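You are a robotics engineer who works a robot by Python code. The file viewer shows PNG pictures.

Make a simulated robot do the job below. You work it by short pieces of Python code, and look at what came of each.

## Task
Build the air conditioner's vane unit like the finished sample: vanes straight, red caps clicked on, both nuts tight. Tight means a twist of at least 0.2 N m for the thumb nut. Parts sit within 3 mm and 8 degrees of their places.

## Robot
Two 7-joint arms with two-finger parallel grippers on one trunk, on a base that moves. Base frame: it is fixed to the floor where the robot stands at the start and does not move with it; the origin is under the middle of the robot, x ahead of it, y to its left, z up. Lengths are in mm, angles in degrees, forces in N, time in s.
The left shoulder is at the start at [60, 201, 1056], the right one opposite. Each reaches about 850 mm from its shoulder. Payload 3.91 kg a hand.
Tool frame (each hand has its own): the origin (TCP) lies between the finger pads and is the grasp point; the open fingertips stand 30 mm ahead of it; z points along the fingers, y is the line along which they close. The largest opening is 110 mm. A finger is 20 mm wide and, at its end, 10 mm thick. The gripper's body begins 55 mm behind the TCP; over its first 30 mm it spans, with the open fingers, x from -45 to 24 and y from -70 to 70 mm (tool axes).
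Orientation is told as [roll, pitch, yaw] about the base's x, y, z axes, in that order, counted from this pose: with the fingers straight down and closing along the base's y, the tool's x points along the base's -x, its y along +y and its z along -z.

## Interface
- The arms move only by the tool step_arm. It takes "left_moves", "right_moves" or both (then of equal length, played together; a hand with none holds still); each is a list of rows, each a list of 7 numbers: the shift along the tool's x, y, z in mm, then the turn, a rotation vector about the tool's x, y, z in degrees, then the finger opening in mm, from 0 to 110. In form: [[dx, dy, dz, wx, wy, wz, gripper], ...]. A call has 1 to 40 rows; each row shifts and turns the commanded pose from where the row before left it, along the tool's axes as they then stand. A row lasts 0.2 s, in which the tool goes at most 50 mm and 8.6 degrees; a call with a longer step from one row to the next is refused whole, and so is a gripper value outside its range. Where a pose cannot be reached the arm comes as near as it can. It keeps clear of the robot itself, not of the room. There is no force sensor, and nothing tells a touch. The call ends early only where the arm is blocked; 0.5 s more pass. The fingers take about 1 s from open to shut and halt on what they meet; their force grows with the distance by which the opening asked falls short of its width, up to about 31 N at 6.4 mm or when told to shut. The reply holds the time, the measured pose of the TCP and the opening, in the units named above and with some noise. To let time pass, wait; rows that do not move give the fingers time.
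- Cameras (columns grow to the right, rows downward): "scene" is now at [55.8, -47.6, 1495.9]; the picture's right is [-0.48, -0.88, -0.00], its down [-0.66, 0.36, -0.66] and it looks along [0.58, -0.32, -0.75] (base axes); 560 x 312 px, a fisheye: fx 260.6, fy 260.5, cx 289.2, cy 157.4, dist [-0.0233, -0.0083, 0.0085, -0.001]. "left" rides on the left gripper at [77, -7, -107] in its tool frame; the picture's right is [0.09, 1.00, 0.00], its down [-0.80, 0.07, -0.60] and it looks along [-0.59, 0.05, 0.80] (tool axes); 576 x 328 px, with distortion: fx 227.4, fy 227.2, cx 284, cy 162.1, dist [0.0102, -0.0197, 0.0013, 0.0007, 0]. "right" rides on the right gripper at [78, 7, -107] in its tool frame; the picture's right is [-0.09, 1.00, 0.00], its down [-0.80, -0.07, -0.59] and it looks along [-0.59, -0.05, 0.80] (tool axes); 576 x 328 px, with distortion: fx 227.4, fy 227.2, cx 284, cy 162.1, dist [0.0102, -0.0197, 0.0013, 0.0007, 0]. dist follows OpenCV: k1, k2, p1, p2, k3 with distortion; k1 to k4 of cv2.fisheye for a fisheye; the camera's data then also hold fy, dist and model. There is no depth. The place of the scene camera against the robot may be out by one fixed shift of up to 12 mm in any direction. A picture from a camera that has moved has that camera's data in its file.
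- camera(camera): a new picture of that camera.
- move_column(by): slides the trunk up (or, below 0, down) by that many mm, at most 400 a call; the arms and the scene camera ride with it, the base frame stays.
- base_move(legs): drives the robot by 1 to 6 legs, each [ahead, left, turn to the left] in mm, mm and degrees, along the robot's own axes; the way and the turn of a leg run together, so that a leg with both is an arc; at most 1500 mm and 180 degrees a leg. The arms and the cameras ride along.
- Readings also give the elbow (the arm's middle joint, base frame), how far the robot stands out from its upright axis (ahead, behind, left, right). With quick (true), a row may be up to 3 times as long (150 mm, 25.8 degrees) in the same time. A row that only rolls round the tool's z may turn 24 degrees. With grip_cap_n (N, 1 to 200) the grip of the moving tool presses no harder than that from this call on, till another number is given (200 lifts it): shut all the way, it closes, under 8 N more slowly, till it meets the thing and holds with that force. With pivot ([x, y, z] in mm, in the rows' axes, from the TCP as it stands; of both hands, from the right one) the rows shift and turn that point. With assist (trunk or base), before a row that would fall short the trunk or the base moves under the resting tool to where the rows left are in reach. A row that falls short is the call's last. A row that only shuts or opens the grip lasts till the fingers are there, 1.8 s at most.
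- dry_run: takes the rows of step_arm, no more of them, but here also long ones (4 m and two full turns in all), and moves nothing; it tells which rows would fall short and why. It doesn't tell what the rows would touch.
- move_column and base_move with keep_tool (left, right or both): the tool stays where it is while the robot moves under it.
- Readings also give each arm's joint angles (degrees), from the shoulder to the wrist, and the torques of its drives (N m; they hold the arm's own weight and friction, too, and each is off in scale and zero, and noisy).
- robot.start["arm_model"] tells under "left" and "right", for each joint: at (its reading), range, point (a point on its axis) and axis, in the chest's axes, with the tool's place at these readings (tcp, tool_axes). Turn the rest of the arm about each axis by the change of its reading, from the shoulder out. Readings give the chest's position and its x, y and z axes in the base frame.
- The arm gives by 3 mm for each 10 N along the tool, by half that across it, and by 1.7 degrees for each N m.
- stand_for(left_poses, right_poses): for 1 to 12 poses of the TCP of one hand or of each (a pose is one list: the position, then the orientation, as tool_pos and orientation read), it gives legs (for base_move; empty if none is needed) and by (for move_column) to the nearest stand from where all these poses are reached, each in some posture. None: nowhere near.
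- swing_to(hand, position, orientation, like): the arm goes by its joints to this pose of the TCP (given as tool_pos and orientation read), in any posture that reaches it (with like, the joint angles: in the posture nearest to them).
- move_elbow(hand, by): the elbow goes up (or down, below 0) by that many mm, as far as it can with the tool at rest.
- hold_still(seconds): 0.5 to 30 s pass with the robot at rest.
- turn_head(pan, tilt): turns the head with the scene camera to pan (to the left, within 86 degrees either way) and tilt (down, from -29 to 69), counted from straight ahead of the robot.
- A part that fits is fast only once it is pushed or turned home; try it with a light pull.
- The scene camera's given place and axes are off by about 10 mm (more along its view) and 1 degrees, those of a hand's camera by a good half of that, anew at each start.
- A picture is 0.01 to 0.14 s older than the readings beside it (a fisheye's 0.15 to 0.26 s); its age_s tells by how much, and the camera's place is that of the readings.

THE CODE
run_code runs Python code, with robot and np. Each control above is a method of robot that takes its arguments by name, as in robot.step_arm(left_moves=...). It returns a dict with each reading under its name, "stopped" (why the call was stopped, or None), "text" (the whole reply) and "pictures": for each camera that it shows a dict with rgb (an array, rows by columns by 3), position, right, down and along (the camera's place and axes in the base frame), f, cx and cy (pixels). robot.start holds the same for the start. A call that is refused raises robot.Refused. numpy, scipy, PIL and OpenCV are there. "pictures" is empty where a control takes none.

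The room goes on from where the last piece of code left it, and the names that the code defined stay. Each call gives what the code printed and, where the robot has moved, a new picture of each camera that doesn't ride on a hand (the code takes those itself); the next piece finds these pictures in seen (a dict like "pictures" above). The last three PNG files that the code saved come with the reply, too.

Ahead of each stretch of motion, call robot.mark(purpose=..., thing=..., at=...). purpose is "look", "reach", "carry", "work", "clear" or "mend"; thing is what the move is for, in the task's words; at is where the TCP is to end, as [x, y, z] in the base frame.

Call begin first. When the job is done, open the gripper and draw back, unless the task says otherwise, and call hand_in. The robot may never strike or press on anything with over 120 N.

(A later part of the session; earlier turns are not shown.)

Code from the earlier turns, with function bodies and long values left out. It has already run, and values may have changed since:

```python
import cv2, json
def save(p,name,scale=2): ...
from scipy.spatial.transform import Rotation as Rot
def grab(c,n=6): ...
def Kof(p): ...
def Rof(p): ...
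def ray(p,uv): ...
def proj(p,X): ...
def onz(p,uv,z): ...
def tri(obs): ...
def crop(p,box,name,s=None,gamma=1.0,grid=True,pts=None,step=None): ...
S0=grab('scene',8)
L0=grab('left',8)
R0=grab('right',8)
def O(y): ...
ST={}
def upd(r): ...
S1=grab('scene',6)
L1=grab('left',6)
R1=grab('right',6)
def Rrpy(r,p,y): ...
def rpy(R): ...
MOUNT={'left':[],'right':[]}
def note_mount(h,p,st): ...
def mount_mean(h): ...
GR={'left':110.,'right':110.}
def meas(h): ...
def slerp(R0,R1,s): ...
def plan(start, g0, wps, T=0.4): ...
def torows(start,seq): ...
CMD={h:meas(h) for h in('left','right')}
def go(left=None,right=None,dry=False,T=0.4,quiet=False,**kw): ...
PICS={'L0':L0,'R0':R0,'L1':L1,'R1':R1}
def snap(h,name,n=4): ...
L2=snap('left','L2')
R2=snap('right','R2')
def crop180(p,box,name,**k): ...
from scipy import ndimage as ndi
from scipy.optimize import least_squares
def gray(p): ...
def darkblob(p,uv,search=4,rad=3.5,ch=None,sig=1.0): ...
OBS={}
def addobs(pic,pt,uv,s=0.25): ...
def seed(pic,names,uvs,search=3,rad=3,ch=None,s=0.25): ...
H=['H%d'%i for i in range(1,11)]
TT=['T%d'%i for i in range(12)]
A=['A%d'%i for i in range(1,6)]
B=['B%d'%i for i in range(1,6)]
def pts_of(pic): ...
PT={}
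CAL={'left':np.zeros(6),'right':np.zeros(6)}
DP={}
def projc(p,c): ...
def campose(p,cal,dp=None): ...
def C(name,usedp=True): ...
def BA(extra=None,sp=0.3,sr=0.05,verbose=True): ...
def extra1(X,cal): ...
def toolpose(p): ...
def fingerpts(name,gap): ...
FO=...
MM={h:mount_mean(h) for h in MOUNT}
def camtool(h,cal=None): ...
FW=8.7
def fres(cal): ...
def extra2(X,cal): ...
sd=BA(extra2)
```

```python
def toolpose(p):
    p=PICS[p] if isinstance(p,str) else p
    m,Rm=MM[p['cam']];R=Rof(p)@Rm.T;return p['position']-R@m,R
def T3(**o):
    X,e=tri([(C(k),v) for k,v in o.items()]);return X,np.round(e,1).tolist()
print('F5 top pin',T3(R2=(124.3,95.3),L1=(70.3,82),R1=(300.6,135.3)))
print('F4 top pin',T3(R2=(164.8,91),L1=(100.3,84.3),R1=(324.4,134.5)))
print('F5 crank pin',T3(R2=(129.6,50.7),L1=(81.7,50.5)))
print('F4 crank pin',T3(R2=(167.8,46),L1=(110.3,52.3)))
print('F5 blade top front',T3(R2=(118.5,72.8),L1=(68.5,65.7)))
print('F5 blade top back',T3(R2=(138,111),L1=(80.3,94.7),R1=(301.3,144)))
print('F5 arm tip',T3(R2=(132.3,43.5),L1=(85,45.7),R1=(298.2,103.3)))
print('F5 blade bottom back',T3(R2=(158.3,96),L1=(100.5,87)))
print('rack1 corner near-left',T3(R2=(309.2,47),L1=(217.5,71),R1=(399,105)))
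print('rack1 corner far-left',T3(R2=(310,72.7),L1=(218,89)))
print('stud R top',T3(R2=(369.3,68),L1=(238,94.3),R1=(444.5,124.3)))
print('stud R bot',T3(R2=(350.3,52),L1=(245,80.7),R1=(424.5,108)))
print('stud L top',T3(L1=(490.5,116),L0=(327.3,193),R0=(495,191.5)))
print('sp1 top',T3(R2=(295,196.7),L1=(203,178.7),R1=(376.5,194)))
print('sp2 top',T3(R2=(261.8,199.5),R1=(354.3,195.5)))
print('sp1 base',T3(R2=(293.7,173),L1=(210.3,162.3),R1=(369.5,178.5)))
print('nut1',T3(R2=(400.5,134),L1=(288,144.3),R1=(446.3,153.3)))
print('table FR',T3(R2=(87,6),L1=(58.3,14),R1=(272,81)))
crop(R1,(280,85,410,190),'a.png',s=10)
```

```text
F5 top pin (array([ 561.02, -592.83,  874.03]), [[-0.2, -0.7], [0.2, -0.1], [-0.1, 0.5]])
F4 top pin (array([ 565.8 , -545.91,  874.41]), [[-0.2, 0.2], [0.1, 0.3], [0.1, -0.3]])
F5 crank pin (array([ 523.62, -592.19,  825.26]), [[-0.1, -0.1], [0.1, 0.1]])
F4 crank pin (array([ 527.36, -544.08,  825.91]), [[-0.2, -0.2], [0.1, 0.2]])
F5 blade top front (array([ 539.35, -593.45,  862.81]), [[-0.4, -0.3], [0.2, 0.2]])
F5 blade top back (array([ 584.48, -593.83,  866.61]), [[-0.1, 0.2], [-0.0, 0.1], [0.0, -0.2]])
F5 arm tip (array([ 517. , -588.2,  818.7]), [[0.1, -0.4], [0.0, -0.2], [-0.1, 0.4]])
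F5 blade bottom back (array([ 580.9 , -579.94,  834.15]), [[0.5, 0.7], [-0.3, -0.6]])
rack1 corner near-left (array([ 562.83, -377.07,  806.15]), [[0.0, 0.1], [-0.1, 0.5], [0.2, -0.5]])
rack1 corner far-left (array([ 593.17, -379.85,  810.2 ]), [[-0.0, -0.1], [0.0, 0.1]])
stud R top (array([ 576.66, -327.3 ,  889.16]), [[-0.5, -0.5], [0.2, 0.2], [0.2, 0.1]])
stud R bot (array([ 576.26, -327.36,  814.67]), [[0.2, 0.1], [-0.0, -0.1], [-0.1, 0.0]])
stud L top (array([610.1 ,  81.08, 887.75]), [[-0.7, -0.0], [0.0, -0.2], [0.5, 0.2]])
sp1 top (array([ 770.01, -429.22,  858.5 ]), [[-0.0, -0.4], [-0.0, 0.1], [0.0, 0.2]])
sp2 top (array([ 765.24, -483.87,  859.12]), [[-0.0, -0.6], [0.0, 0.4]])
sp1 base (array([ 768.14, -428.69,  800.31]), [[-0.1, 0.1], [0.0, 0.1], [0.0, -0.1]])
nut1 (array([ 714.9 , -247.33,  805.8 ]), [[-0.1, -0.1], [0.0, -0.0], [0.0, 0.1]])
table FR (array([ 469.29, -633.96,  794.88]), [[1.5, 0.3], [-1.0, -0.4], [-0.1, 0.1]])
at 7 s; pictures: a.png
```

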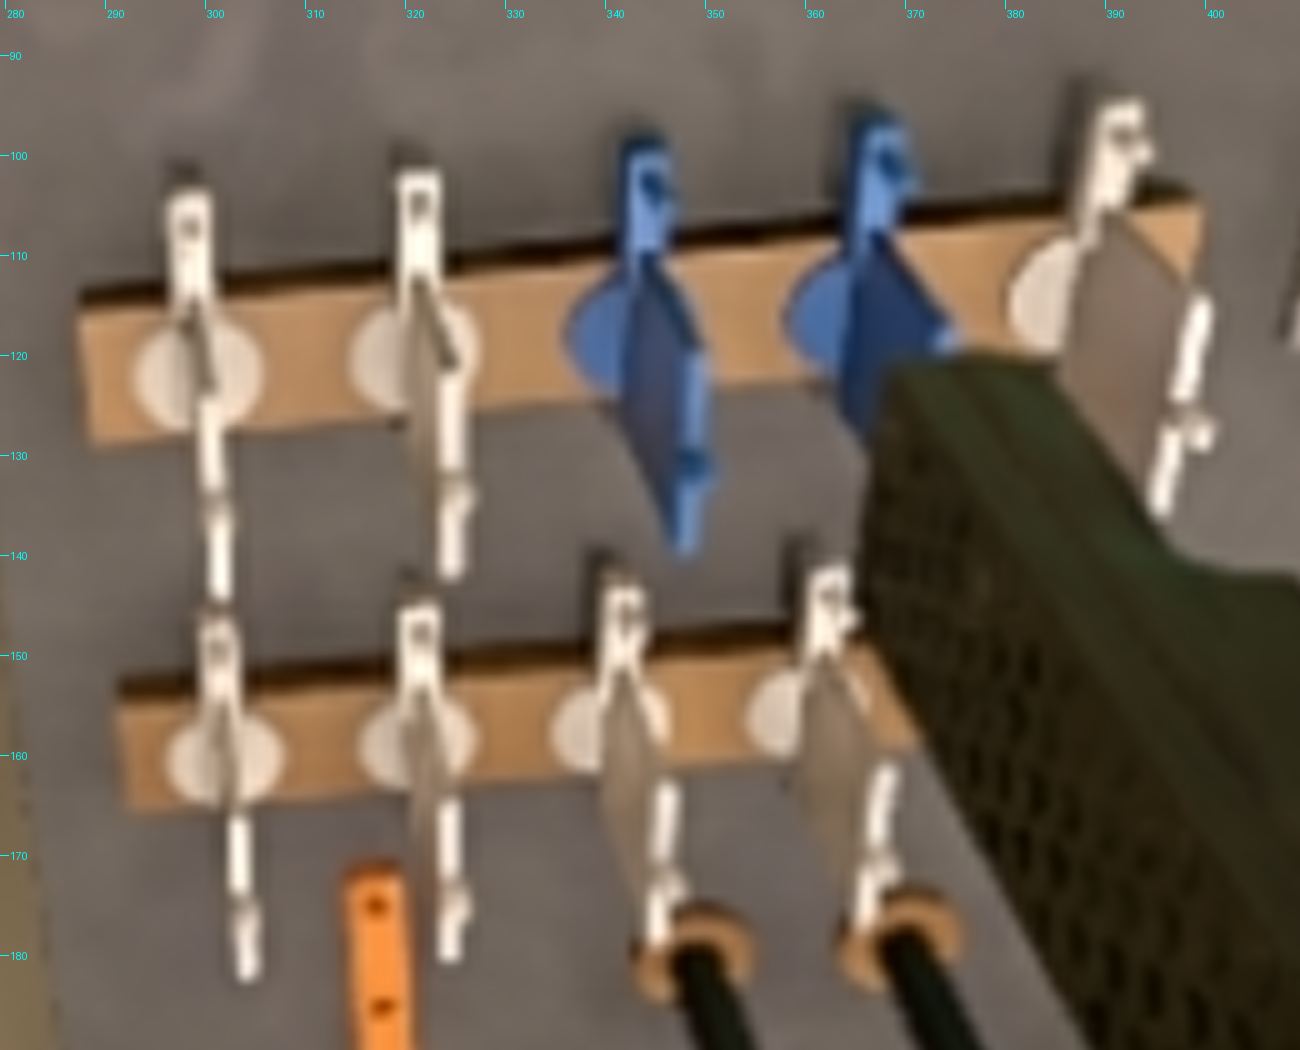

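```python
print('floor',onz(S0,(153,292),0),onz(S0,(128,245),0),onz(S0,(165,231),0),onz(S1,(151,208),0),onz(C('L0'),(386,96),0),onz(C('L0'),(433,0),0),onz(C('R0'),(460,80),0),onz(C('R0'),(497,0),0))
print(ST['left_elbow'],ST['right_elbow'],ST['stands out'])
def samp(img,uv): return ndi.map_coordinates(img,[uv[:,1],uv[:,0]],order=3,mode='nearest')
def circ_edges(p,c,r,angs,img,sign=-1,win=2.5,ax=None):
    # returns uv of strongest edge along radial lines; sign=-1: gets darker outward
    ss=np.linspace(-win,win,41);out=[]
    co=ndi.spline_filter(img,order=3,mode='nearest')
    for a in np.radians(angs):
        d=np.array([np.cos(a),np.sin(a),0]);uv=proj(p,c+np.outer(r+ss,d))
        v=ndi.map_coordinates(co,[uv[:,1],uv[:,0]],order=3,mode='nearest',prefilter=False);g=np.gradient(v)*sign if sign else np.abs(np.gradient(v))
        i=int(np.argmax(g))
        if i in(0,len(ss)-1): continue
        o=0.5*(g[i-1]-g[i+1])/(g[i-1]-2*g[i]+g[i+1]);s=ss[i]+o*(ss[1]-ss[0])
        out.append(proj(p,c+(r+s)*d))
    return np.array(out)
def fitcirc(views,c,r,free_r=True,free_z=False,iters=3,win=2.5):
    # views: list of (cam,img,angs,sign)
    c=np.array(c,float)
    for it in range(iters):
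        E=[(p,circ_edges(p,c,r,angs,img,sg,win if it==0 else min(win,1.8))) for p,img,angs,sg in views]
        def f(x):
            z=x[3] if free_z else c[2];rr=x[2] if free_r else r
            return np.r_[np.concatenate([np.linalg.norm(onz(p,e,z)[:,:2]-x[:2],axis=1)-rr for p,e in E]),1e-3*(x[2]-r),1e-3*(x[3]-c[2])]
        s=least_squares(f,[c[0],c[1],r,c[2]],loss='cauchy',f_scale=0.2)
        c=np.array([s.x[0],s.x[1],s.x[3] if free_z else c[2]]);r=s.x[2] if free_r else r
    return c,r,float(np.median(np.abs(s.fun))),[e for p,e in E]
def blue(p): return np.asarray(p['rgb'],float)[:,:,2]
side=np.r_[np.arange(35,140,7),np.arange(220,325,7)]
c0=onz(C('R2'),(290.2,63),809);print(c0)
c,r,e,E=fitcirc([(C('R2'),blue(R2),side,-1),(C('R0'),blue(R0),side,-1),(C('L1'),blue(L1),np.arange(40,140,7),-1)],c0,13,free_z=True);print(c,r,e)
c,r,e,E=fitcirc([(C('R2'),blue(R2),side,-1)],c,13);print(c,r,e)
for uv in [(254.7,67.5),(218.7,71.5),(184,76),(150,80),(296.3,133.7),(266.3,136.5),(237,139),(208.5,142),(180,145)]: print(onz(C('R2'),uv,c[2]))
crop(R2,(265,15,315,105),'a.png',s=11,pts=E[0])
```

```text
floor [650.09 575.68   0.  ] [1040.18  678.01    0.  ] [1033.47  368.14    0.  ] [1032.33  701.47    0.  ] [663.49 558.67   0.  ] [217.74 614.17   0.  ] [659.41 561.62   0.  ] [287.34 611.35   0.  ]
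[334.5, 22.4, 1384.9] [328.8, -570.4, 1320.6] [551.0, 287.0, 299.0, 443.0]
[ 576.7  -403.95  809.  ]
[ 576.2  -403.69  813.77] 13.95431808184679 0.12445470556198579
[ 576.18 -403.69  813.77] 13.90662803449985 0.060996789349959
[ 572.73 -450.37  813.77]
[ 569.06 -498.21  813.77]
[ 566.18 -545.52  813.77]
[ 562.7  -592.66  813.77]
[ 679.83 -411.33  813.77]
[ 676.2  -458.5   813.77]
[ 672.18 -505.1   813.77]
[ 669.21 -551.37  813.77]
[ 666.18 -598.37  813.77]
at 7 s; pictures: a.png
```

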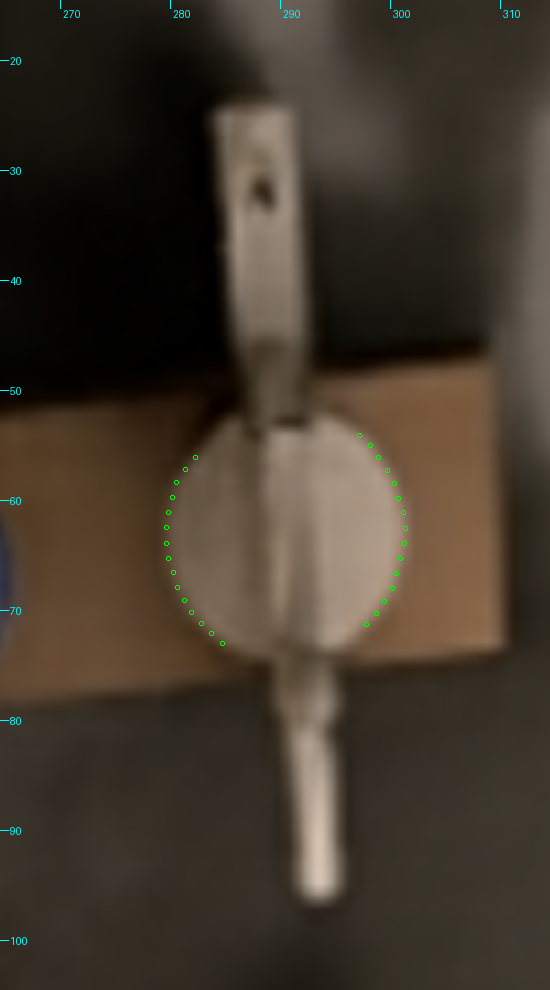

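```python
YAW=-4.48
U=np.array([np.cos(np.radians(YAW)),np.sin(np.radians(YAW)),0]);V=np.array([-U[1],U[0],0]);Z=np.array([0,0,1.])
RV=Rrpy(0,0,YAW)
VP={'F1':[576.2,-403.7],'F2':[572.6,-450.9],'F3':[569.1,-498.2],'F4':[565.8,-545.5],'F5':[562.4,-592.7],'K1':[679.8,-411.3],'K2':[676.2,-458.3],'K3':[672.6,-505.1],'K4':[669.2,-551.6],'K5':[666,-598.4]}
def P3(xy,z): return np.array([xy[0],xy[1],z],float)
OFF=14.5
wl=[dict(p=[665,130,1020],R=Rrpy(0,-50,-70)),dict(p=[628,195,930],R=Rrpy(0,-50,YAW-90))]
wr=[dict(p=P3(VP['F1'],925)+OFF*U+[1.5,0,-1],R=Rrpy(-0.1,-0.3,YAW),g=22,v=100)]
r=go(wl,wr,dry=True)
if 'every row' in r['text']:
    robot.mark(purpose='reach',thing='first white vane',at=list(wr[0]['p']))
    go(wl,wr)
    L3=snap('left','L3');R3=snap('right','R3')
    for n in ['L3','R3']: t,R=toolpose(n);print(n,t,rpy(R))
    crop(L3,(0,0,576,328),'a.png',s=3);crop(R3,(0,0,576,328),'b.png',s=3)
```

```text
14 rows every row is in reach
left cmd [628. 195. 930.] [  0.   -50.   -94.48] meas [626.8, 195.6, 932.0] [-0.1, -50.3, -94.1] gap 109.8 q [21.3, 45.8, -42.5, 73.8, -135.9, -98.8, 25.5] t 10.6
right cmd [ 592.16 -404.83  924.  ] [-0.1  -0.3  -4.48] meas [592.5, -403.8, 923.9] [0.1, 0.1, -4.4] gap 21.7 q [22.4, 36.7, 39.7, 106.8, -50.2, 60.4, 43.7] t 10.6
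L3 [625.56 195.46 932.54] [ -0.33 -50.32 -94.19]
R3 [ 591.47 -404.28  923.41] [ 0.17  0.   -4.48]
at 11 s; pictures: scene, a.png, b.png
```

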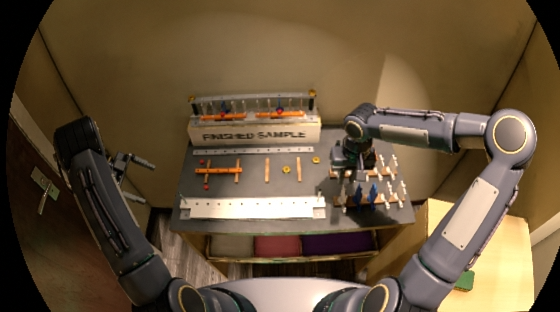

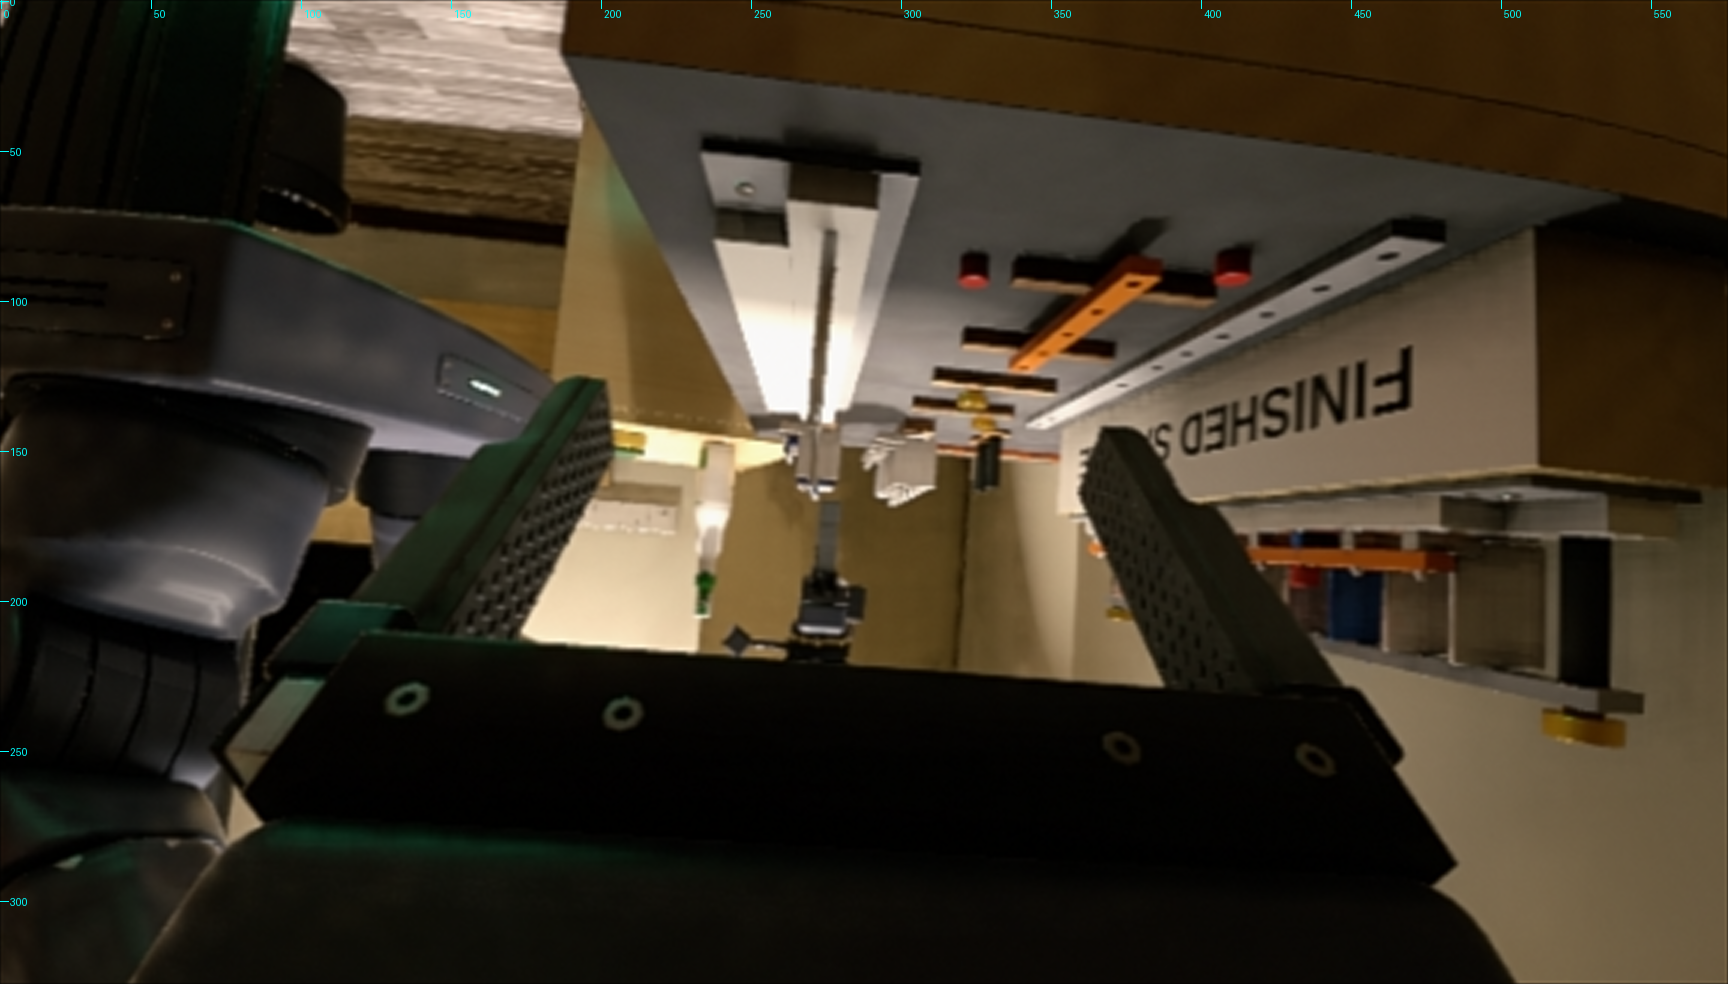

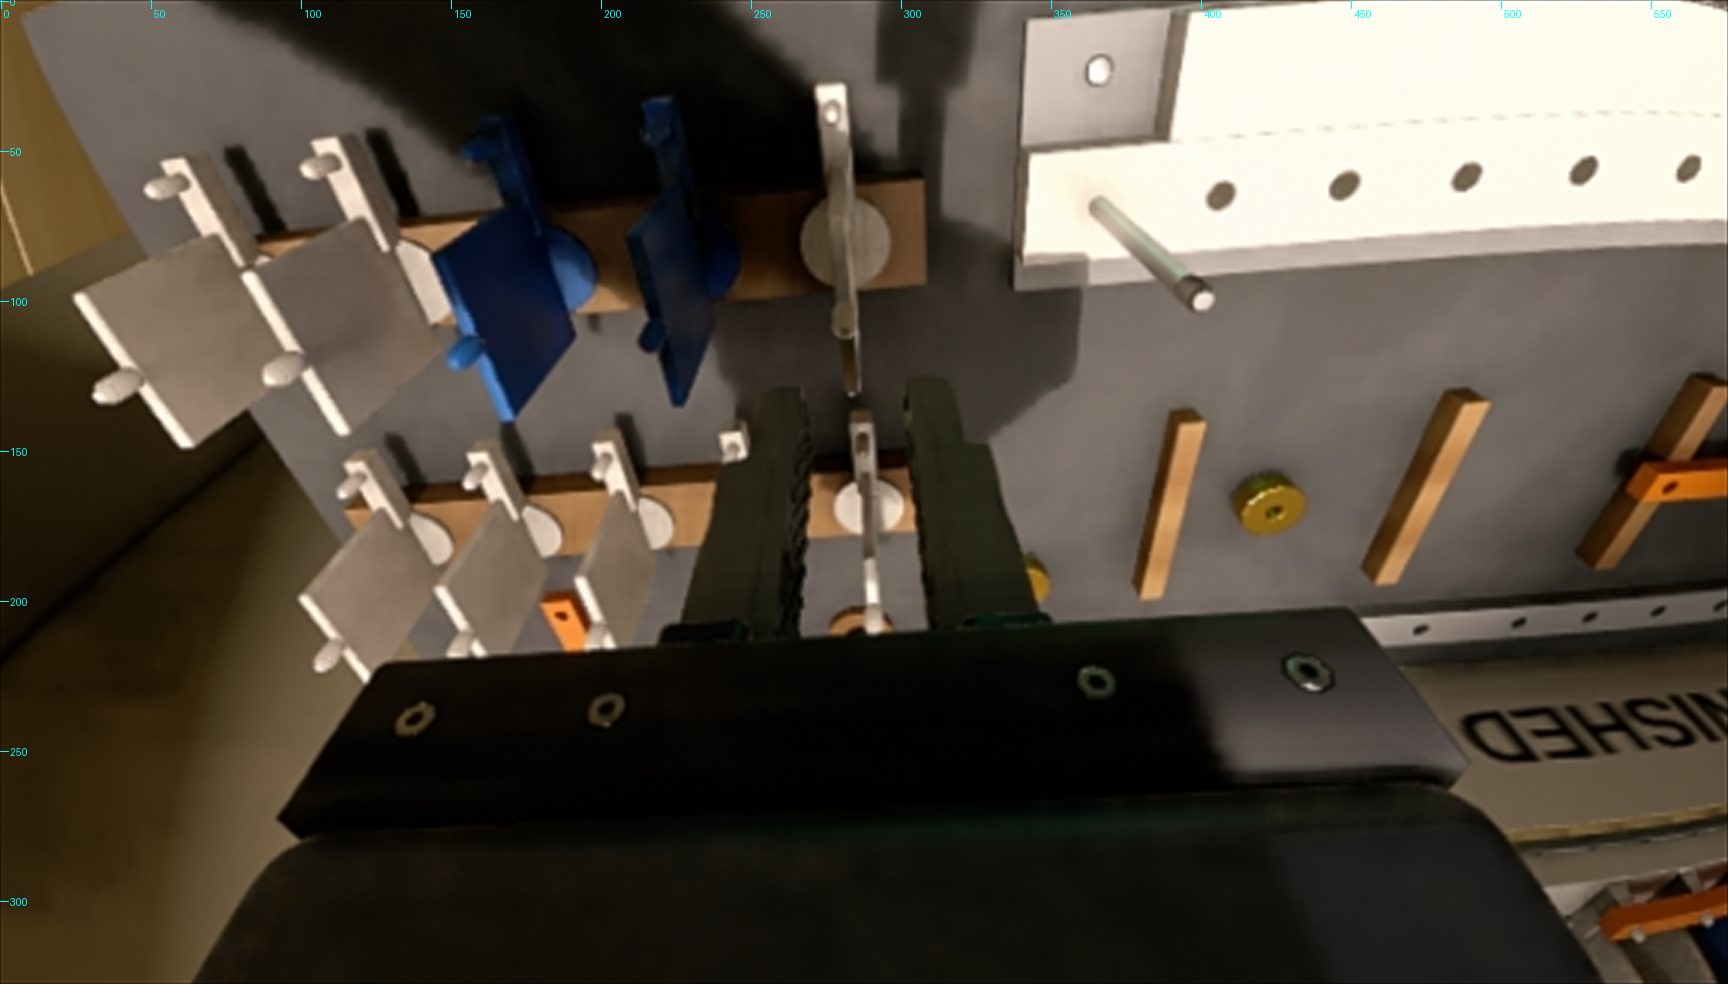

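```python
def auto(pic,names,dia,ch=None,s=0.25,maxe=2.0):
    p=C(pic)
    for n in names:
        if n not in PT: continue
        uv=proj(p,PT[n]);d=np.linalg.norm(PT[n]-p['position']);rad=dia/2*227/((PT[n]-p['position'])@p['along'])
        b=darkblob(p,uv,max(2.5,rad),rad*1.15+0.8,ch,sig=max(1,rad/2))
        if b is None: continue
        if np.linalg.norm(b[0]-uv)<maxe: addobs(pic,n,b[0],s)
        else: print('skip',pic,n,b[0]-uv)
auto('R3',H[5:],8);auto('R3',['T6','T5','T4','T3'],7);auto('R3',['A5'],6,ch=0)
seed('L3',TT[:6],[(462.5,85),(440,96),(422,104.5),(407,112),(395,117.5),(385.5,122)],search=2,rad=3,s=0.35)
seed('L3',A[:4],[(377,94.3),(365.3,103.7),(355.5,111),(347.5,117.3)],search=2,rad=2.6,ch=0,s=0.35)
FO['right']+=[(21.7,-1,1,(266.5,129)),(21.7,1,1,(301.5,125.8))]
sd=BA(extra2);print(fres(CAL).reshape(-1,2).T)
for n in ['H1','H5','H6','H10','T0','T9','A1','A5']: print(n,PT[n],sd[n])
crop(R3,(10,30,200,160),'a.png',s=8);crop(R3,(245,15,320,145),'b.png',s=8,gamma=0.7);crop(L3,(220,35,490,175),'c.png',s=6,gamma=0.7,pts=pts_of('L3'))
```

```text
cost 36.88149557692239 302
L [ 1.19  0.18 -0.82 -0.94 -4.04  0.39] [0.1  0.09 0.09 0.43 0.42 0.58]
R [-0.13  0.49 -0.13 -2.34 -3.01 -0.29] [0.09 0.07 0.08 0.26 0.3  0.52]
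L0 rms 0.07 [-0.01  0.04 -0.02 -0.12 -0.07 -0.09] []
L1 rms 0.11 [-0.01 -0.05 -0.01  0.09 -0.1   0.27] []
L3 rms 0.11 [ 0.03  0.01  0.03  0.13  0.09 -0.21] []
R0 rms 0.10 [-0.02  0.02 -0.01 -0.    0.01 -0.11] []
R1 rms 0.11 [-0.02 -0.02 -0.02  0.25  0.12 -0.05] []
R2 rms 0.07 [-0.03 -0.   -0.01 -0.07 -0.42 -0.15] []
R3 rms 0.08 [ 0.1  -0.    0.05 -0.29  0.35  0.41] []
[[ 0.46  0.28 -0.32 -0.69  0.05 -0.35  0.56 -0.12  0.98 -1.56  0.72  0.34 -1.18 -0.02]
 [ 0.06  0.61  0.21 -0.43  0.28 -0.69  0.96 -0.82 -0.4   0.32  0.75  0.23  0.42 -1.32]]
H1 [604.83  42.54 818.  ] [0.72 0.76 0.61]
H5 [ 593.38 -100.84  818.  ] [0.51 0.57 0.61]
H6 [ 589.8  -148.58  817.99] [0.46 0.52 0.61]
H10 [ 579.   -291.87  818.  ] [0.42 0.37 0.61]
T0 [822.34  67.28 807.78] [0.65 0.83 0.66]
T9 [ 796.46 -265.86  807.77] [0.7  0.61 0.66]
A1 [731.14  48.68 819.79] [0.59 0.88 0.6 ]
A5 [719.07 -93.67 819.76] [0.53 0.69 0.61]
at 11 s; pictures: a.png, b.png, c.png
```

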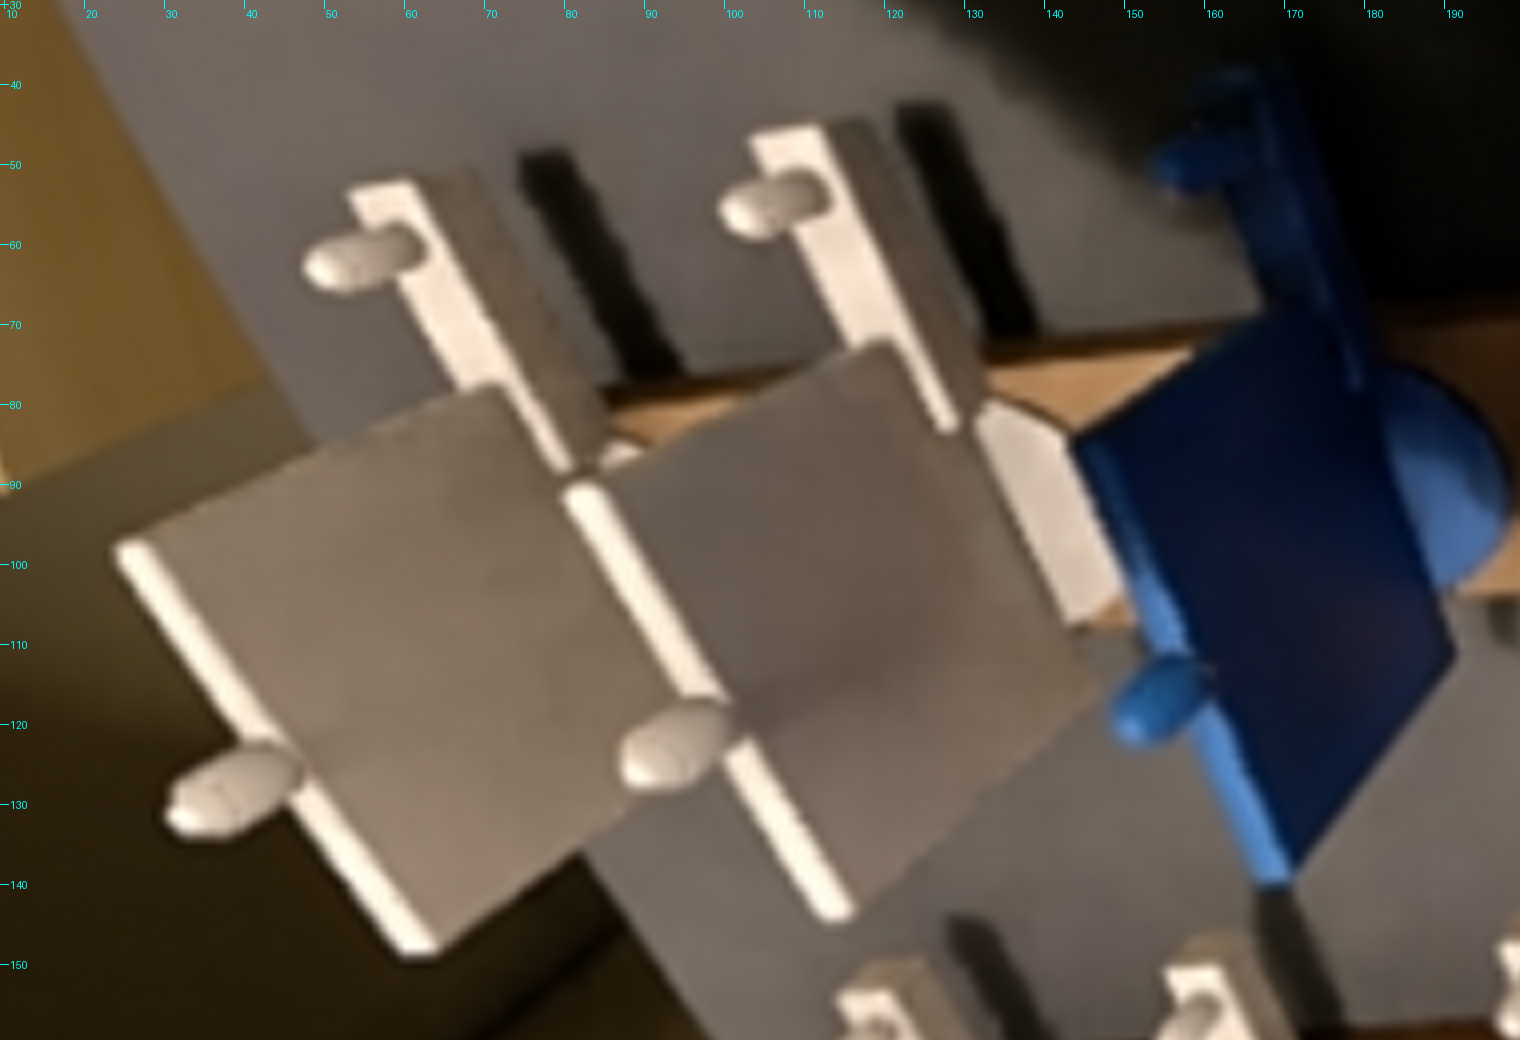

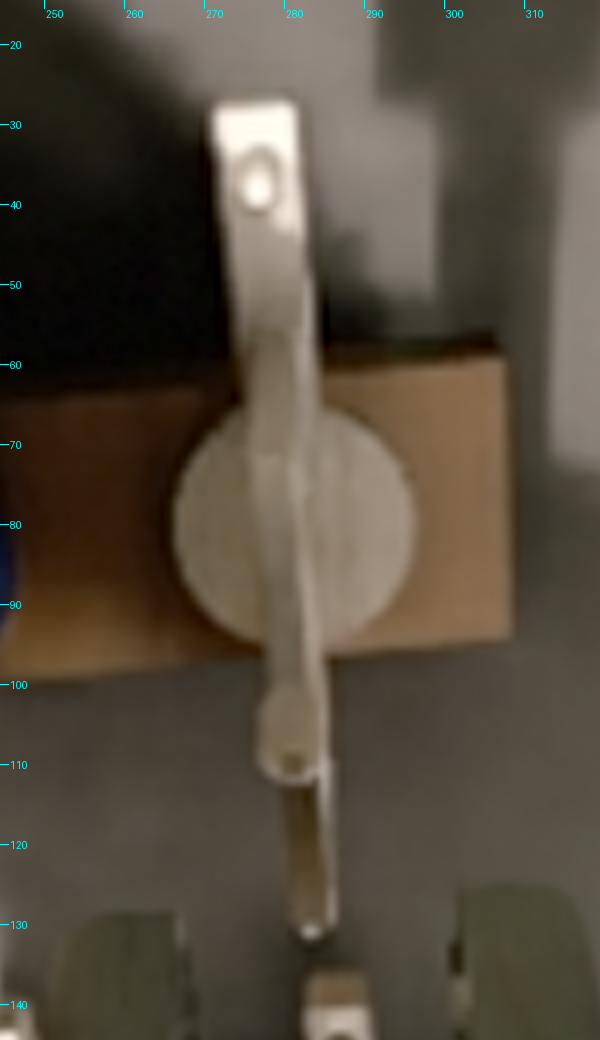

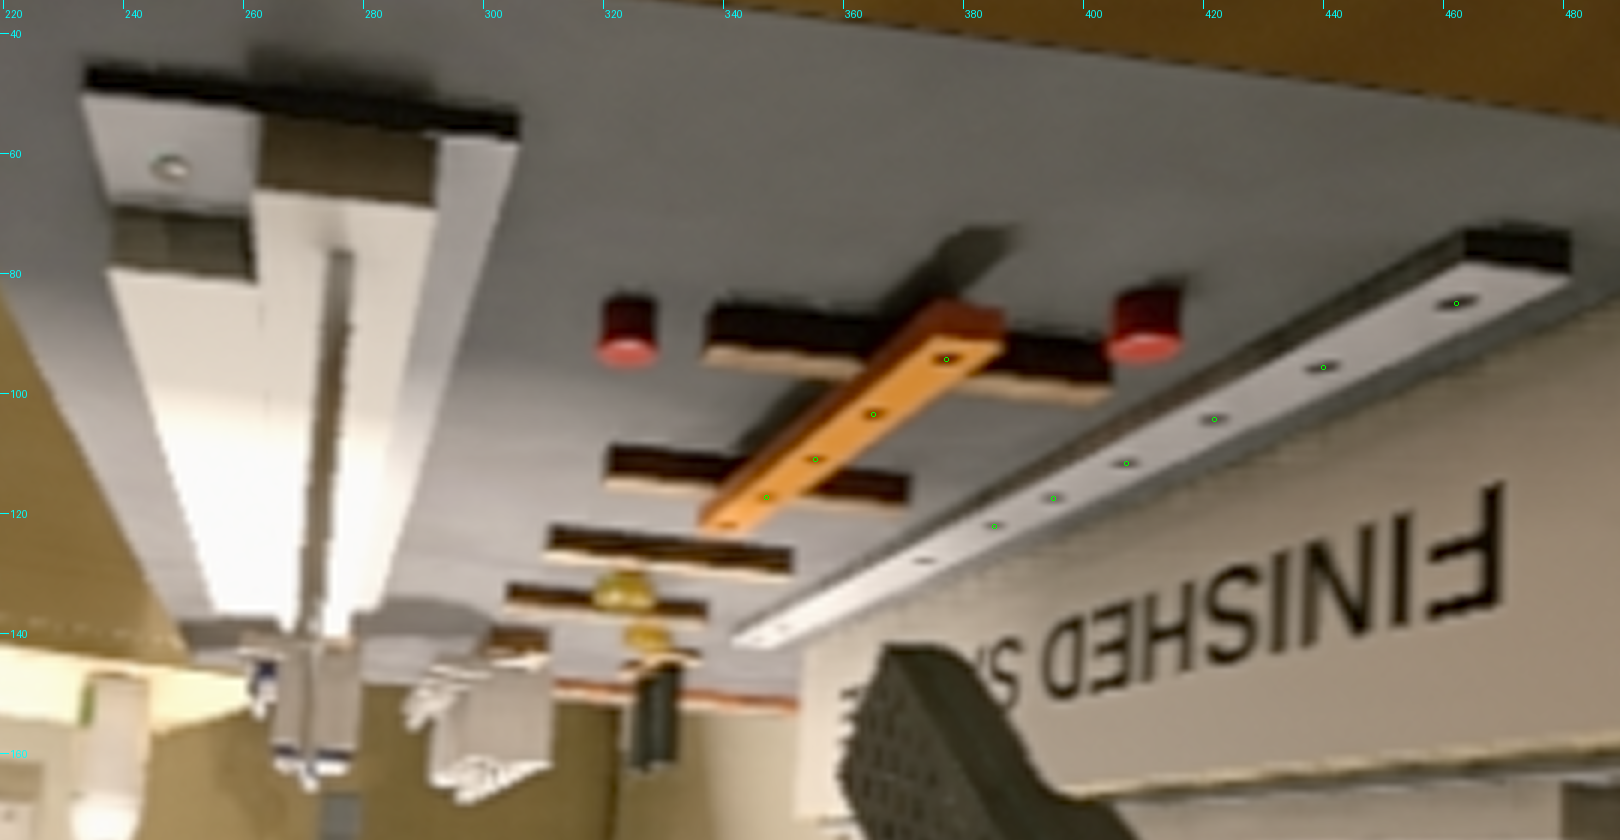

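```python
np.set_printoptions(precision=2)
for i in range(4):
    r=upd(robot.hold_still(seconds=0.5));p=robot.camera(camera='right')['pictures']['right'];p['cam']='right';t,R=toolpose(p)
    b=darkblob(p,OBS[('R3','H10')][0],4,6,sig=2)[0]
    print(t,rpy(R),ST['right_tool_pos'],ST['right_orientation'],b)
```

```text
[ 591.47 -404.28  923.41] [ 0.17  0.   -4.48] [592.6, -403.8, 924.0] [0.1, 0.1, -4.4] [406.57  64.75]
[ 591.47 -404.28  923.41] [ 0.17  0.   -4.48] [592.6, -403.8, 924.0] [0.1, 0.1, -4.4] [406.56  64.75]
[ 591.47 -404.28  923.41] [ 0.17  0.   -4.48] [592.6, -403.8, 924.0] [0.1, 0.1, -4.4] [406.53  64.74]
[ 591.47 -404.28  923.41] [ 0.17  0.   -4.48] [592.6, -403.8, 924.0] [0.1, 0.1, -4.4] [406.56  64.75]
at 13 s; pictures: scene
```

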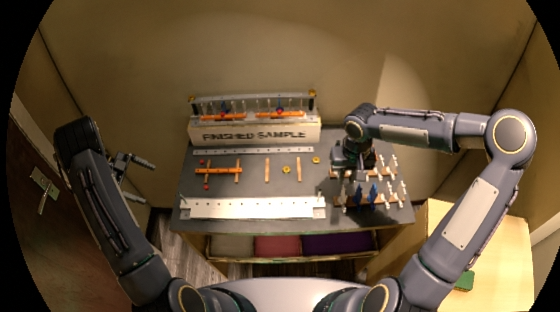

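```python
for n,st in (('L0',robot.start),('R0',robot.start)):
    h=PICS[n]['cam'];PICS[n]['meas']=(np.array(st[h+'_tool_pos']),Rrpy(*st[h+'_orientation']))
PICS['L1']['meas']=(np.array([540.2,-256.5,1131.7]),Rrpy(0.1,0.1,-5.6));PICS['R1']['meas']=(np.array([411.4,-599.3,1161.6]),Rrpy(0.1,0.1,-5.4))
def fuse1(p):
    if 'raw' not in p: p['raw']=(p['position'].copy(),Rof(p))
    m,Rm=MM[p['cam']];R1_=p['raw'][1]@Rm.T;t1=p['raw'][0]-R1_@m;t2,R2_=p['meas']
    t=(t1+t2)/2;R=slerp(R1_,R2_,0.5);p['position']=t+R@m;p['right'],p['down'],p['along']=(R@Rm).T
def fuse():
    for h in MM:
        old=camtool(h);MM[h]=mount_mean(h);m,Rm=MM[h]
        CAL[h]=np.r_[Rot.from_matrix(Rm.T@old[1]).as_rotvec(degrees=True),Rm.T@(old[0]-m)]
    for p in PICS.values(): fuse1(p)
def snap(h,name,n=4):
    p=grab(h,n);PICS[name]=p;p['gap']=ST[h+'_finger_gap'];p['cmd']=CMD[h];p['meas']=meas(h);p['time']=ST['time'];p['st']=dict(ST);note_mount(h,p,ST);fuse1(p);return p
def toolpose(name,usedp=True):
    q=C(name,usedp);m,Rm=camtool(q['cam']);R=Rof(q)@Rm.T;return q['position']-R@m,R
fuse()
def line_model(X,names,offs,s=0.05):
    ii=[i for i,n in enumerate(names) if n in X]
    if len(ii)<2: return []
    Pn=np.array([X[names[i]] for i in ii]);o=np.array([offs[i] for i in ii],float);o-=o.mean();c=Pn.mean(0)
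    d=(Pn-c).T@o;d[2]=0;d/=np.linalg.norm(d)
    return list(((Pn-c-np.outer(o,d))/s).ravel())
HO=[0,36,72,108,144,192,228,264,300,336];TO=[-36]+HO+[372];AO=[0,36,72,108,144]
def extra3(X,cal): return line_model(X,H,HO)+line_model(X,TT,TO)+line_model(X,A,AO)+line_model(X,B,AO)+list(fres(cal)/0.7)
sd=BA(extra3,sp=0.4,sr=0.06)
for n in ['H1','H5','H6','H10','T0','T9','A1','A5']: print(n,PT[n],sd[n])
for h in MM: print(h,MM[h][0],camtool(h)[0])
print('rail yaw',np.degrees(np.arctan2(*(PT['H1']-PT['H10'])[:2])))
print('F5 top pin',T3(R3=(31.8,131.5),R2=(122.5,95.8),L1=(69,82),R1=(300.6,135.8)))
print('F5 blade top front',T3(R3=(25,96.5),R2=(118.2,72.3),L1=(68.3,65.3)))
print('F5 blade top back',T3(R3=(62,148.5),R2=(138.2,111.3),L1=(80.4,95),R1=(301.3,144.3)))
print('F5 crank pin',T3(R3=(48.5,62.5),R2=(128.3,50.8),L1=(80.5,50.5)))
print('F5 arm tip',T3(R3=(56.3,52),R2=(132.3,43.3),L1=(85,45.7),R1=(298.2,103.3)))
c,r,e,E=fitcirc([(C('R3'),blue(R3),side,-1),(C('R2'),blue(R2),side,-1),(C('R1'),blue(R1),np.arange(230,310,7),-1),(C('L1'),blue(L1),np.arange(40,140,7),-1)],[576,-403.7,813],14,free_z=True);print(c,r,e)
print('rack',T3(R3=(307.2,59),R2=(309.2,47),L1=(217.5,71),R1=(399,105)),T3(R3=(308.3,93.7),R2=(310,72.7),L1=(218,89)))
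print('rail corner',T3(R3=(342.5,51),R2=(333.5,40.3),L1=(232.5,70.5)))
print(toolpose('R3')[0],rpy(toolpose('R3')[1]),CMD['right'][0])
```

```text
cost 36.55724902661623 351
L [ 1.08  0.28 -0.89 -0.85 -4.43 -0.35] [0.11 0.09 0.09 0.46 0.44 0.51]
R [-0.18  0.53 -0.13 -2.36 -2.87 -0.33] [0.1  0.07 0.08 0.25 0.32 0.52]
L0 rms 0.09 [-0.    0.02 -0.02 -0.11 -0.03 -0.01] []
L1 rms 0.11 [-0.01 -0.05 -0.02  0.1  -0.22  0.3 ] []
L3 rms 0.16 [ 0.06  0.02  0.03  0.16  0.41 -0.48] []
R0 rms 0.10 [-0.01  0.03  0.03 -0.05  0.13 -0.15] []
R1 rms 0.10 [-0.06 -0.02 -0.03  0.35 -0.11 -0.1 ] []
R2 rms 0.07 [-0.01 -0.   -0.01 -0.07 -0.36 -0.04] []
R3 rms 0.07 [ 0.08 -0.01  0.02 -0.39  0.2   0.51] []
H1 [604.89  43.24 818.04] [0.64 0.36 0.57]
H5 [ 594.   -100.35  818.03] [0.5  0.35 0.57]
H6 [ 590.37 -148.21  818.03] [0.47 0.35 0.56]
H10 [ 579.5  -291.79  818.04] [0.43 0.34 0.57]
T0 [823.74  69.44 807.37] [0.66 0.57 0.73]
T9 [ 797.92 -265.56  807.37] [0.6  0.54 0.73]
A1 [732.33  50.82 819.41] [0.59 0.58 0.67]
A5 [720.17 -92.66 819.41] [0.53 0.56 0.67]
left [  77.59   -6.79 -107.1 ] [  81.27   -7.97 -104.75]
right [  77.76    7.33 -106.81] [  80.47    5.2  -105.37]
rail yaw 4.333476501089918
F5 top pin (array([ 561.14, -592.61,  878.53]), [[-1.0, -1.6], [-0.4, -0.3], [0.7, 0.3], [-0.1, 0.7]])
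F5 blade top front (array([ 539.15, -592.43,  865.55]), [[-0.7, -0.4], [-0.8, -0.1], [0.9, 0.4]])
F5 blade top back (array([ 585.28, -593.54,  868.27]), [[-0.7, 0.3], [-0.4, 0.4], [0.7, 0.0], [0.0, -0.3]])
F5 crank pin (array([ 523.79, -592.05,  829.41]), [[-0.7, -0.2], [-0.6, -0.1], [0.8, 0.2]])
F5 arm tip (array([ 517.69, -588.06,  820.2 ]), [[-1.0, -0.7], [-0.3, -0.1], [0.8, 0.0], [-0.1, 0.4]])
[ 576.23 -403.62  815.65] 13.808742148858771 0.17988827004906582
rack (array([ 562.81, -377.35,  808.24]), [[-0.1, -0.2], [-0.0, 0.0], [-0.1, 0.6], [0.2, -0.4]]) (array([ 592.77, -379.86,  813.77]), [[-0.3, -0.4], [0.2, 0.0], [-0.0, 0.2]])
rail corner (array([ 558.9 , -347.9 ,  817.78]), [[-0.4, -0.4], [0.3, -0.0], [0.0, 0.2]])
[ 591.75 -403.6   924.23] [ 0.21  0.06 -4.41] [ 592.16 -404.83  924.  ]
at 13 s; pictures: none, as the robot has not moved
```

```python
def ray(p,uv):
    uv=np.array(uv,float).reshape(-1,2)
    if p['model']=='fisheye': xy=cv2.fisheye.undistortPoints(uv.reshape(-1,1,2),Kof(p),np.array(p['dist'],float)).reshape(-1,2)
    else:
        f=np.array([p['f'],p['fy']]);xy=(uv-[p['cx'],p['cy']])/f
        for i in range(25): xy=xy+(uv-projc(p,np.c_[xy,np.ones(len(xy))]))/f
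    d=np.c_[xy,np.ones(len(uv))]@Rof(p).T;d/=np.linalg.norm(d,axis=1)[:,None]
    return d[0] if len(d)==1 else d
print('F5 top pin',T3(R3=(31.8,131.5),R2=(122.5,95.8),L1=(69,82),R1=(300.6,135.8)))
def est(h): return meas(h)
def rel(h,dp=(0,0,0),**k): return dict(p=CMD[h][0]+np.array(dp,float),**k)
def grip(h,g,**kw):
    r=upd(robot.step_arm(**{h+'_moves':[[0,0,0,0,0,0,float(g)]]},**kw));GR[h]=float(g)
    print(h,'gap',ST[h+'_finger_gap'],ST[h+'_tool_pos'],ST[h+'_orientation'],r['stopped']);return r
t,R=toolpose('R3');tgt=P3([576.2,-403.65],868)+OFF*U;off=CMD['right'][0]-t
robot.mark(purpose='reach',thing='first white vane',at=list(tgt))
go(right=[dict(p=tgt+off,R=Rrpy(-0.3,-0.35,YAW+0.1),v=80)])
R4=snap('right','R4');auto('R4',H[6:],8)
c,r,e,E=fitcirc([(C('R4'),blue(R4),side,-1)],[576,-403.7,814],14);t,R=toolpose('R4');print(c,r,e,'in tool',R.T@(c-t),t,rpy(R))
crop(R4,(140,0,576,230),'a.png',s=4,pts=list(E[0])+pts_of('R4'))
```

```text
F5 top pin (array([ 561.14, -592.61,  878.53]), [[-1.0, -1.6], [-0.4, -0.3], [0.7, 0.3], [-0.1, 0.7]])
right cmd [ 591.06 -406.01  867.77] [-0.3  -0.35 -4.38] meas [590.5, -405.5, 868.8] [-0.4, -0.3, -4.6] gap 21.7 q [22.3, 43.1, 35.6, 108.9, -58.6, 54.1, 49.2] t 14.7
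[ 577.01 -403.87  814.  ] 13.98581493975527 0.07422425338037897 in tool [13.54  0.84 54.54] [ 590.24 -405.38  868.61] [-0.39 -0.25 -4.52]
at 15 s; pictures: scene, a.png
```

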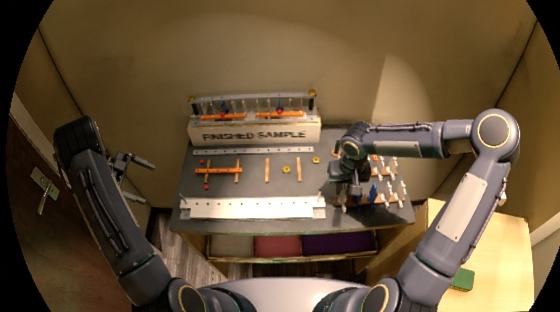

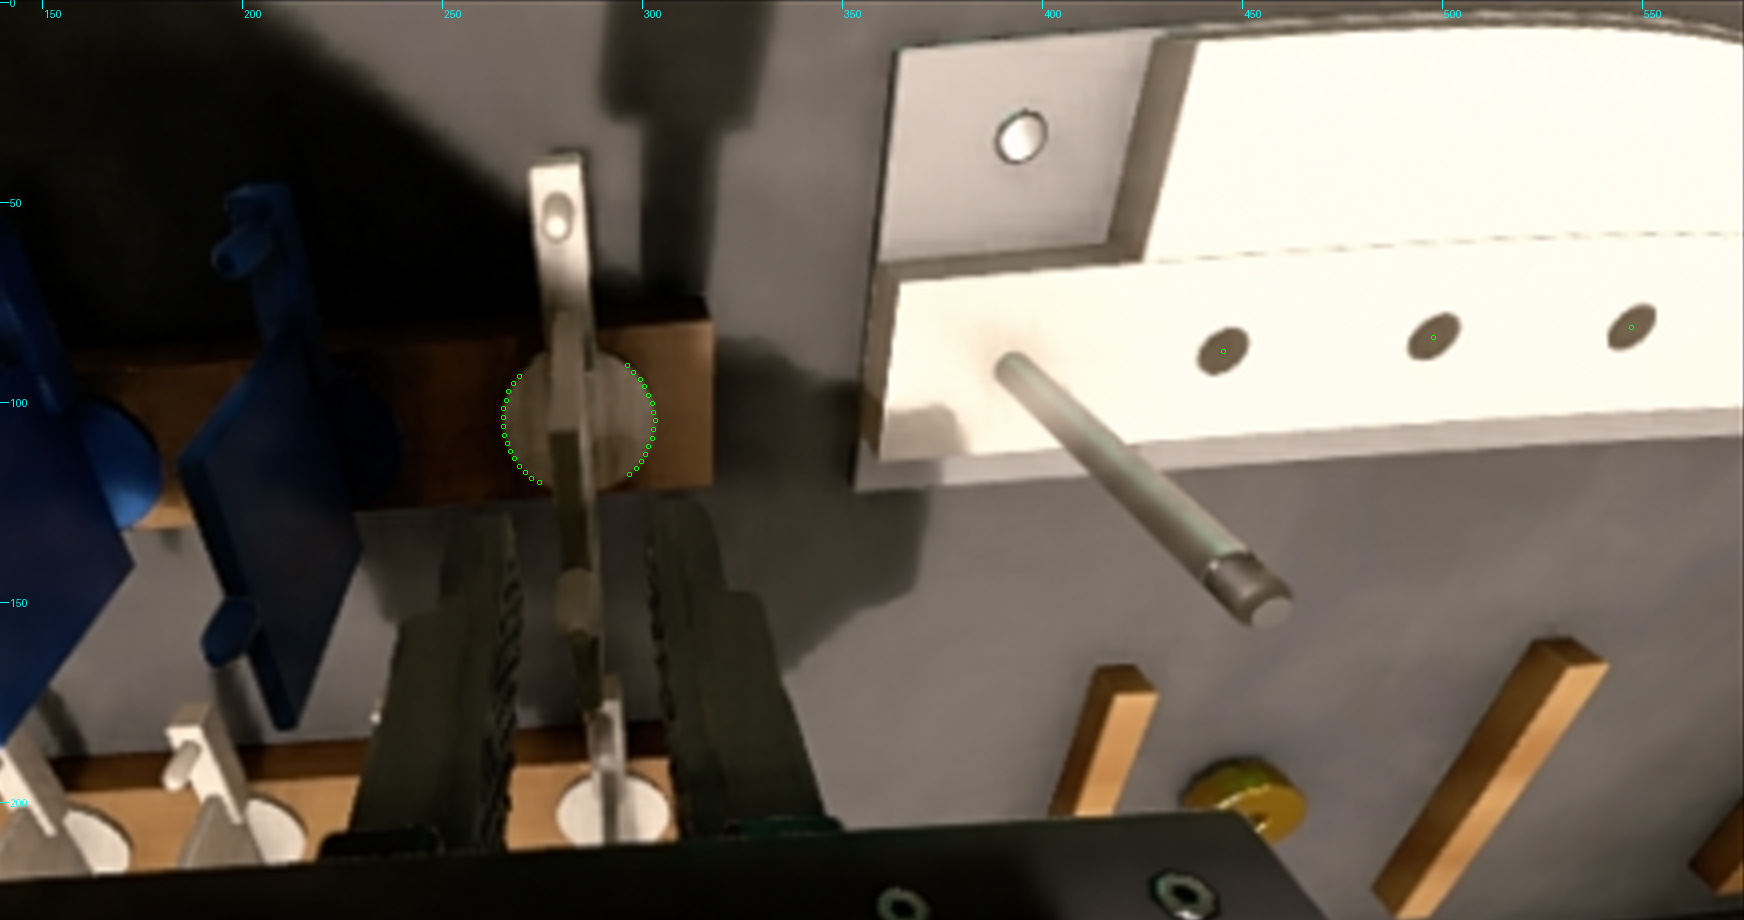

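```python
grip('right',0)
R5=snap('right','R5');auto('R5',H[6:],8)
c,r,e,E=fitcirc([(C('R5'),blue(R5),side,-1)],c,14);t,R=toolpose('R5');print(c,r,e,'in tool',R.T@(c-t),t,rpy(R))
crop(R5,(200,20,370,220),'a.png',s=5,gamma=0.6,pts=list(E[0]))
```

```text
right gap 2.9 [590.4, -405.7, 868.3] [-0.3, -0.3, -4.6] None
[ 577.12 -404.59  814.  ] 13.997740544070204 0.0440700087696575 in tool [13.32  0.24 54.07] [ 590.19 -405.56  868.12] [-0.33 -0.22 -4.52]
at 16 s; pictures: scene, a.png
```

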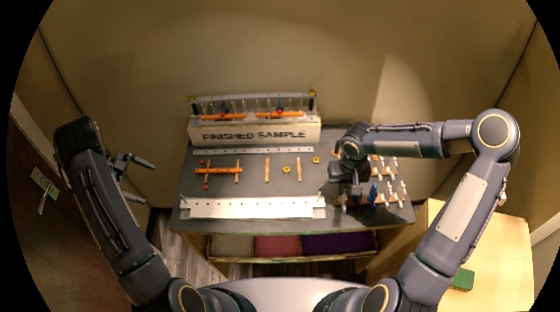

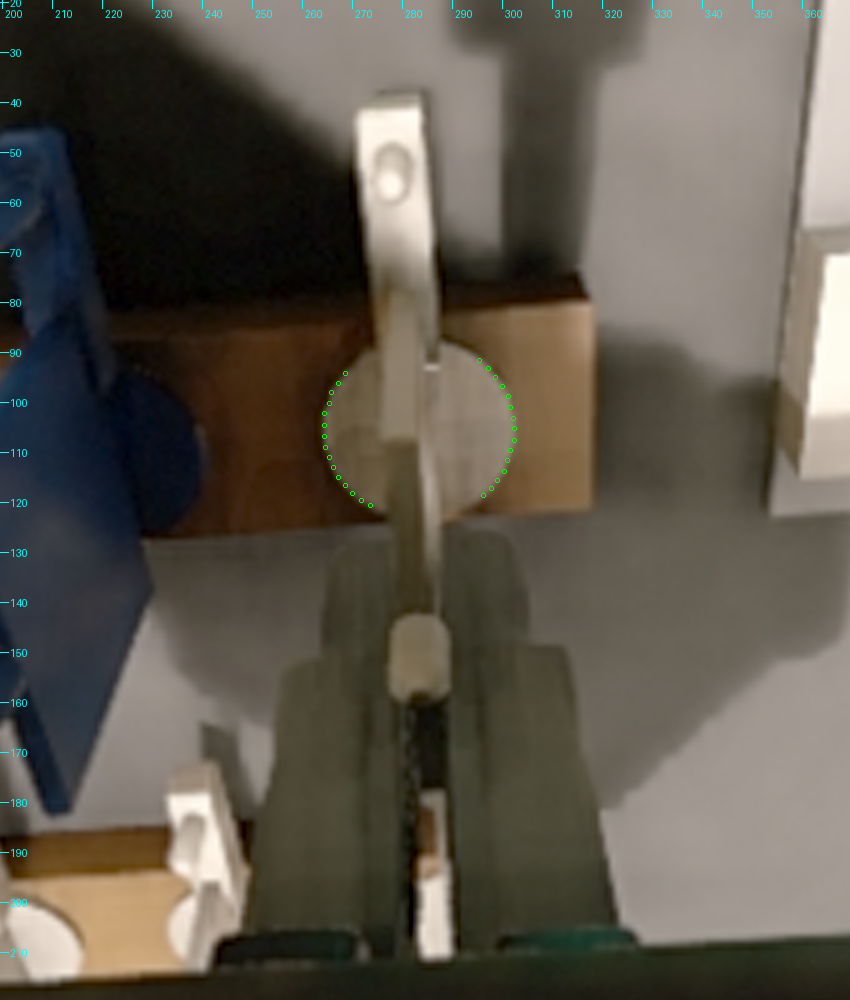

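```python
ZR=818.0
def carry_vane(hole,intool,via=None,cmdoff=(0,0,0),Rc=None,zpre=22):
    Rc=Rrpy(0,-0.25,-4.33) if Rc is None else Rc
    p0=CMD['right'][0];tg=P3(PT[hole],ZR+2+zpre)-Rrpy(0,-0.2,-4.33)@intool+np.array(cmdoff)
    w=[dict(p=p0+[0,0,22],v=70)]
    w+=via if via else [dict(p=P3(p0,975)+V*10,R=Rc)]
    if tg[1]>-240: w+=[dict(p=P3(PT['H10'],978)+OFF*U,R=Rc,v=230),dict(p=tg+[0,0,25],v=230)]
    else: w+=[dict(p=P3(tg,978),R=Rc,v=200)]
    w+=[dict(p=tg,v=90 if tg[1]>-240 else 150)]
    robot.mark(purpose='carry',thing='vane to hole '+hole[1:],at=list(tg))
    return go(right=w)
IT=np.array([13.32,0.24,54.07])
carry_vane('H1',IT)
R6=snap('right','R6');L4=snap('left','L4')
crop(R6,(0,0,576,230),'a.png',s=3);crop(L4,(220,40,340,190),'b.png',s=7,gamma=0.7)
```

```text
right cmd [617.97  42.01 896.12] [ 0.   -0.25 -4.33] meas [618.2, 41.3, 896.6] [0.1, 0.1, -4.6] gap 2.9 q [-38.0, 83.3, 37.3, 47.0, -51.2, 78.8, 70.3] t 19.4
at 19 s; pictures: scene, a.png, b.png
```

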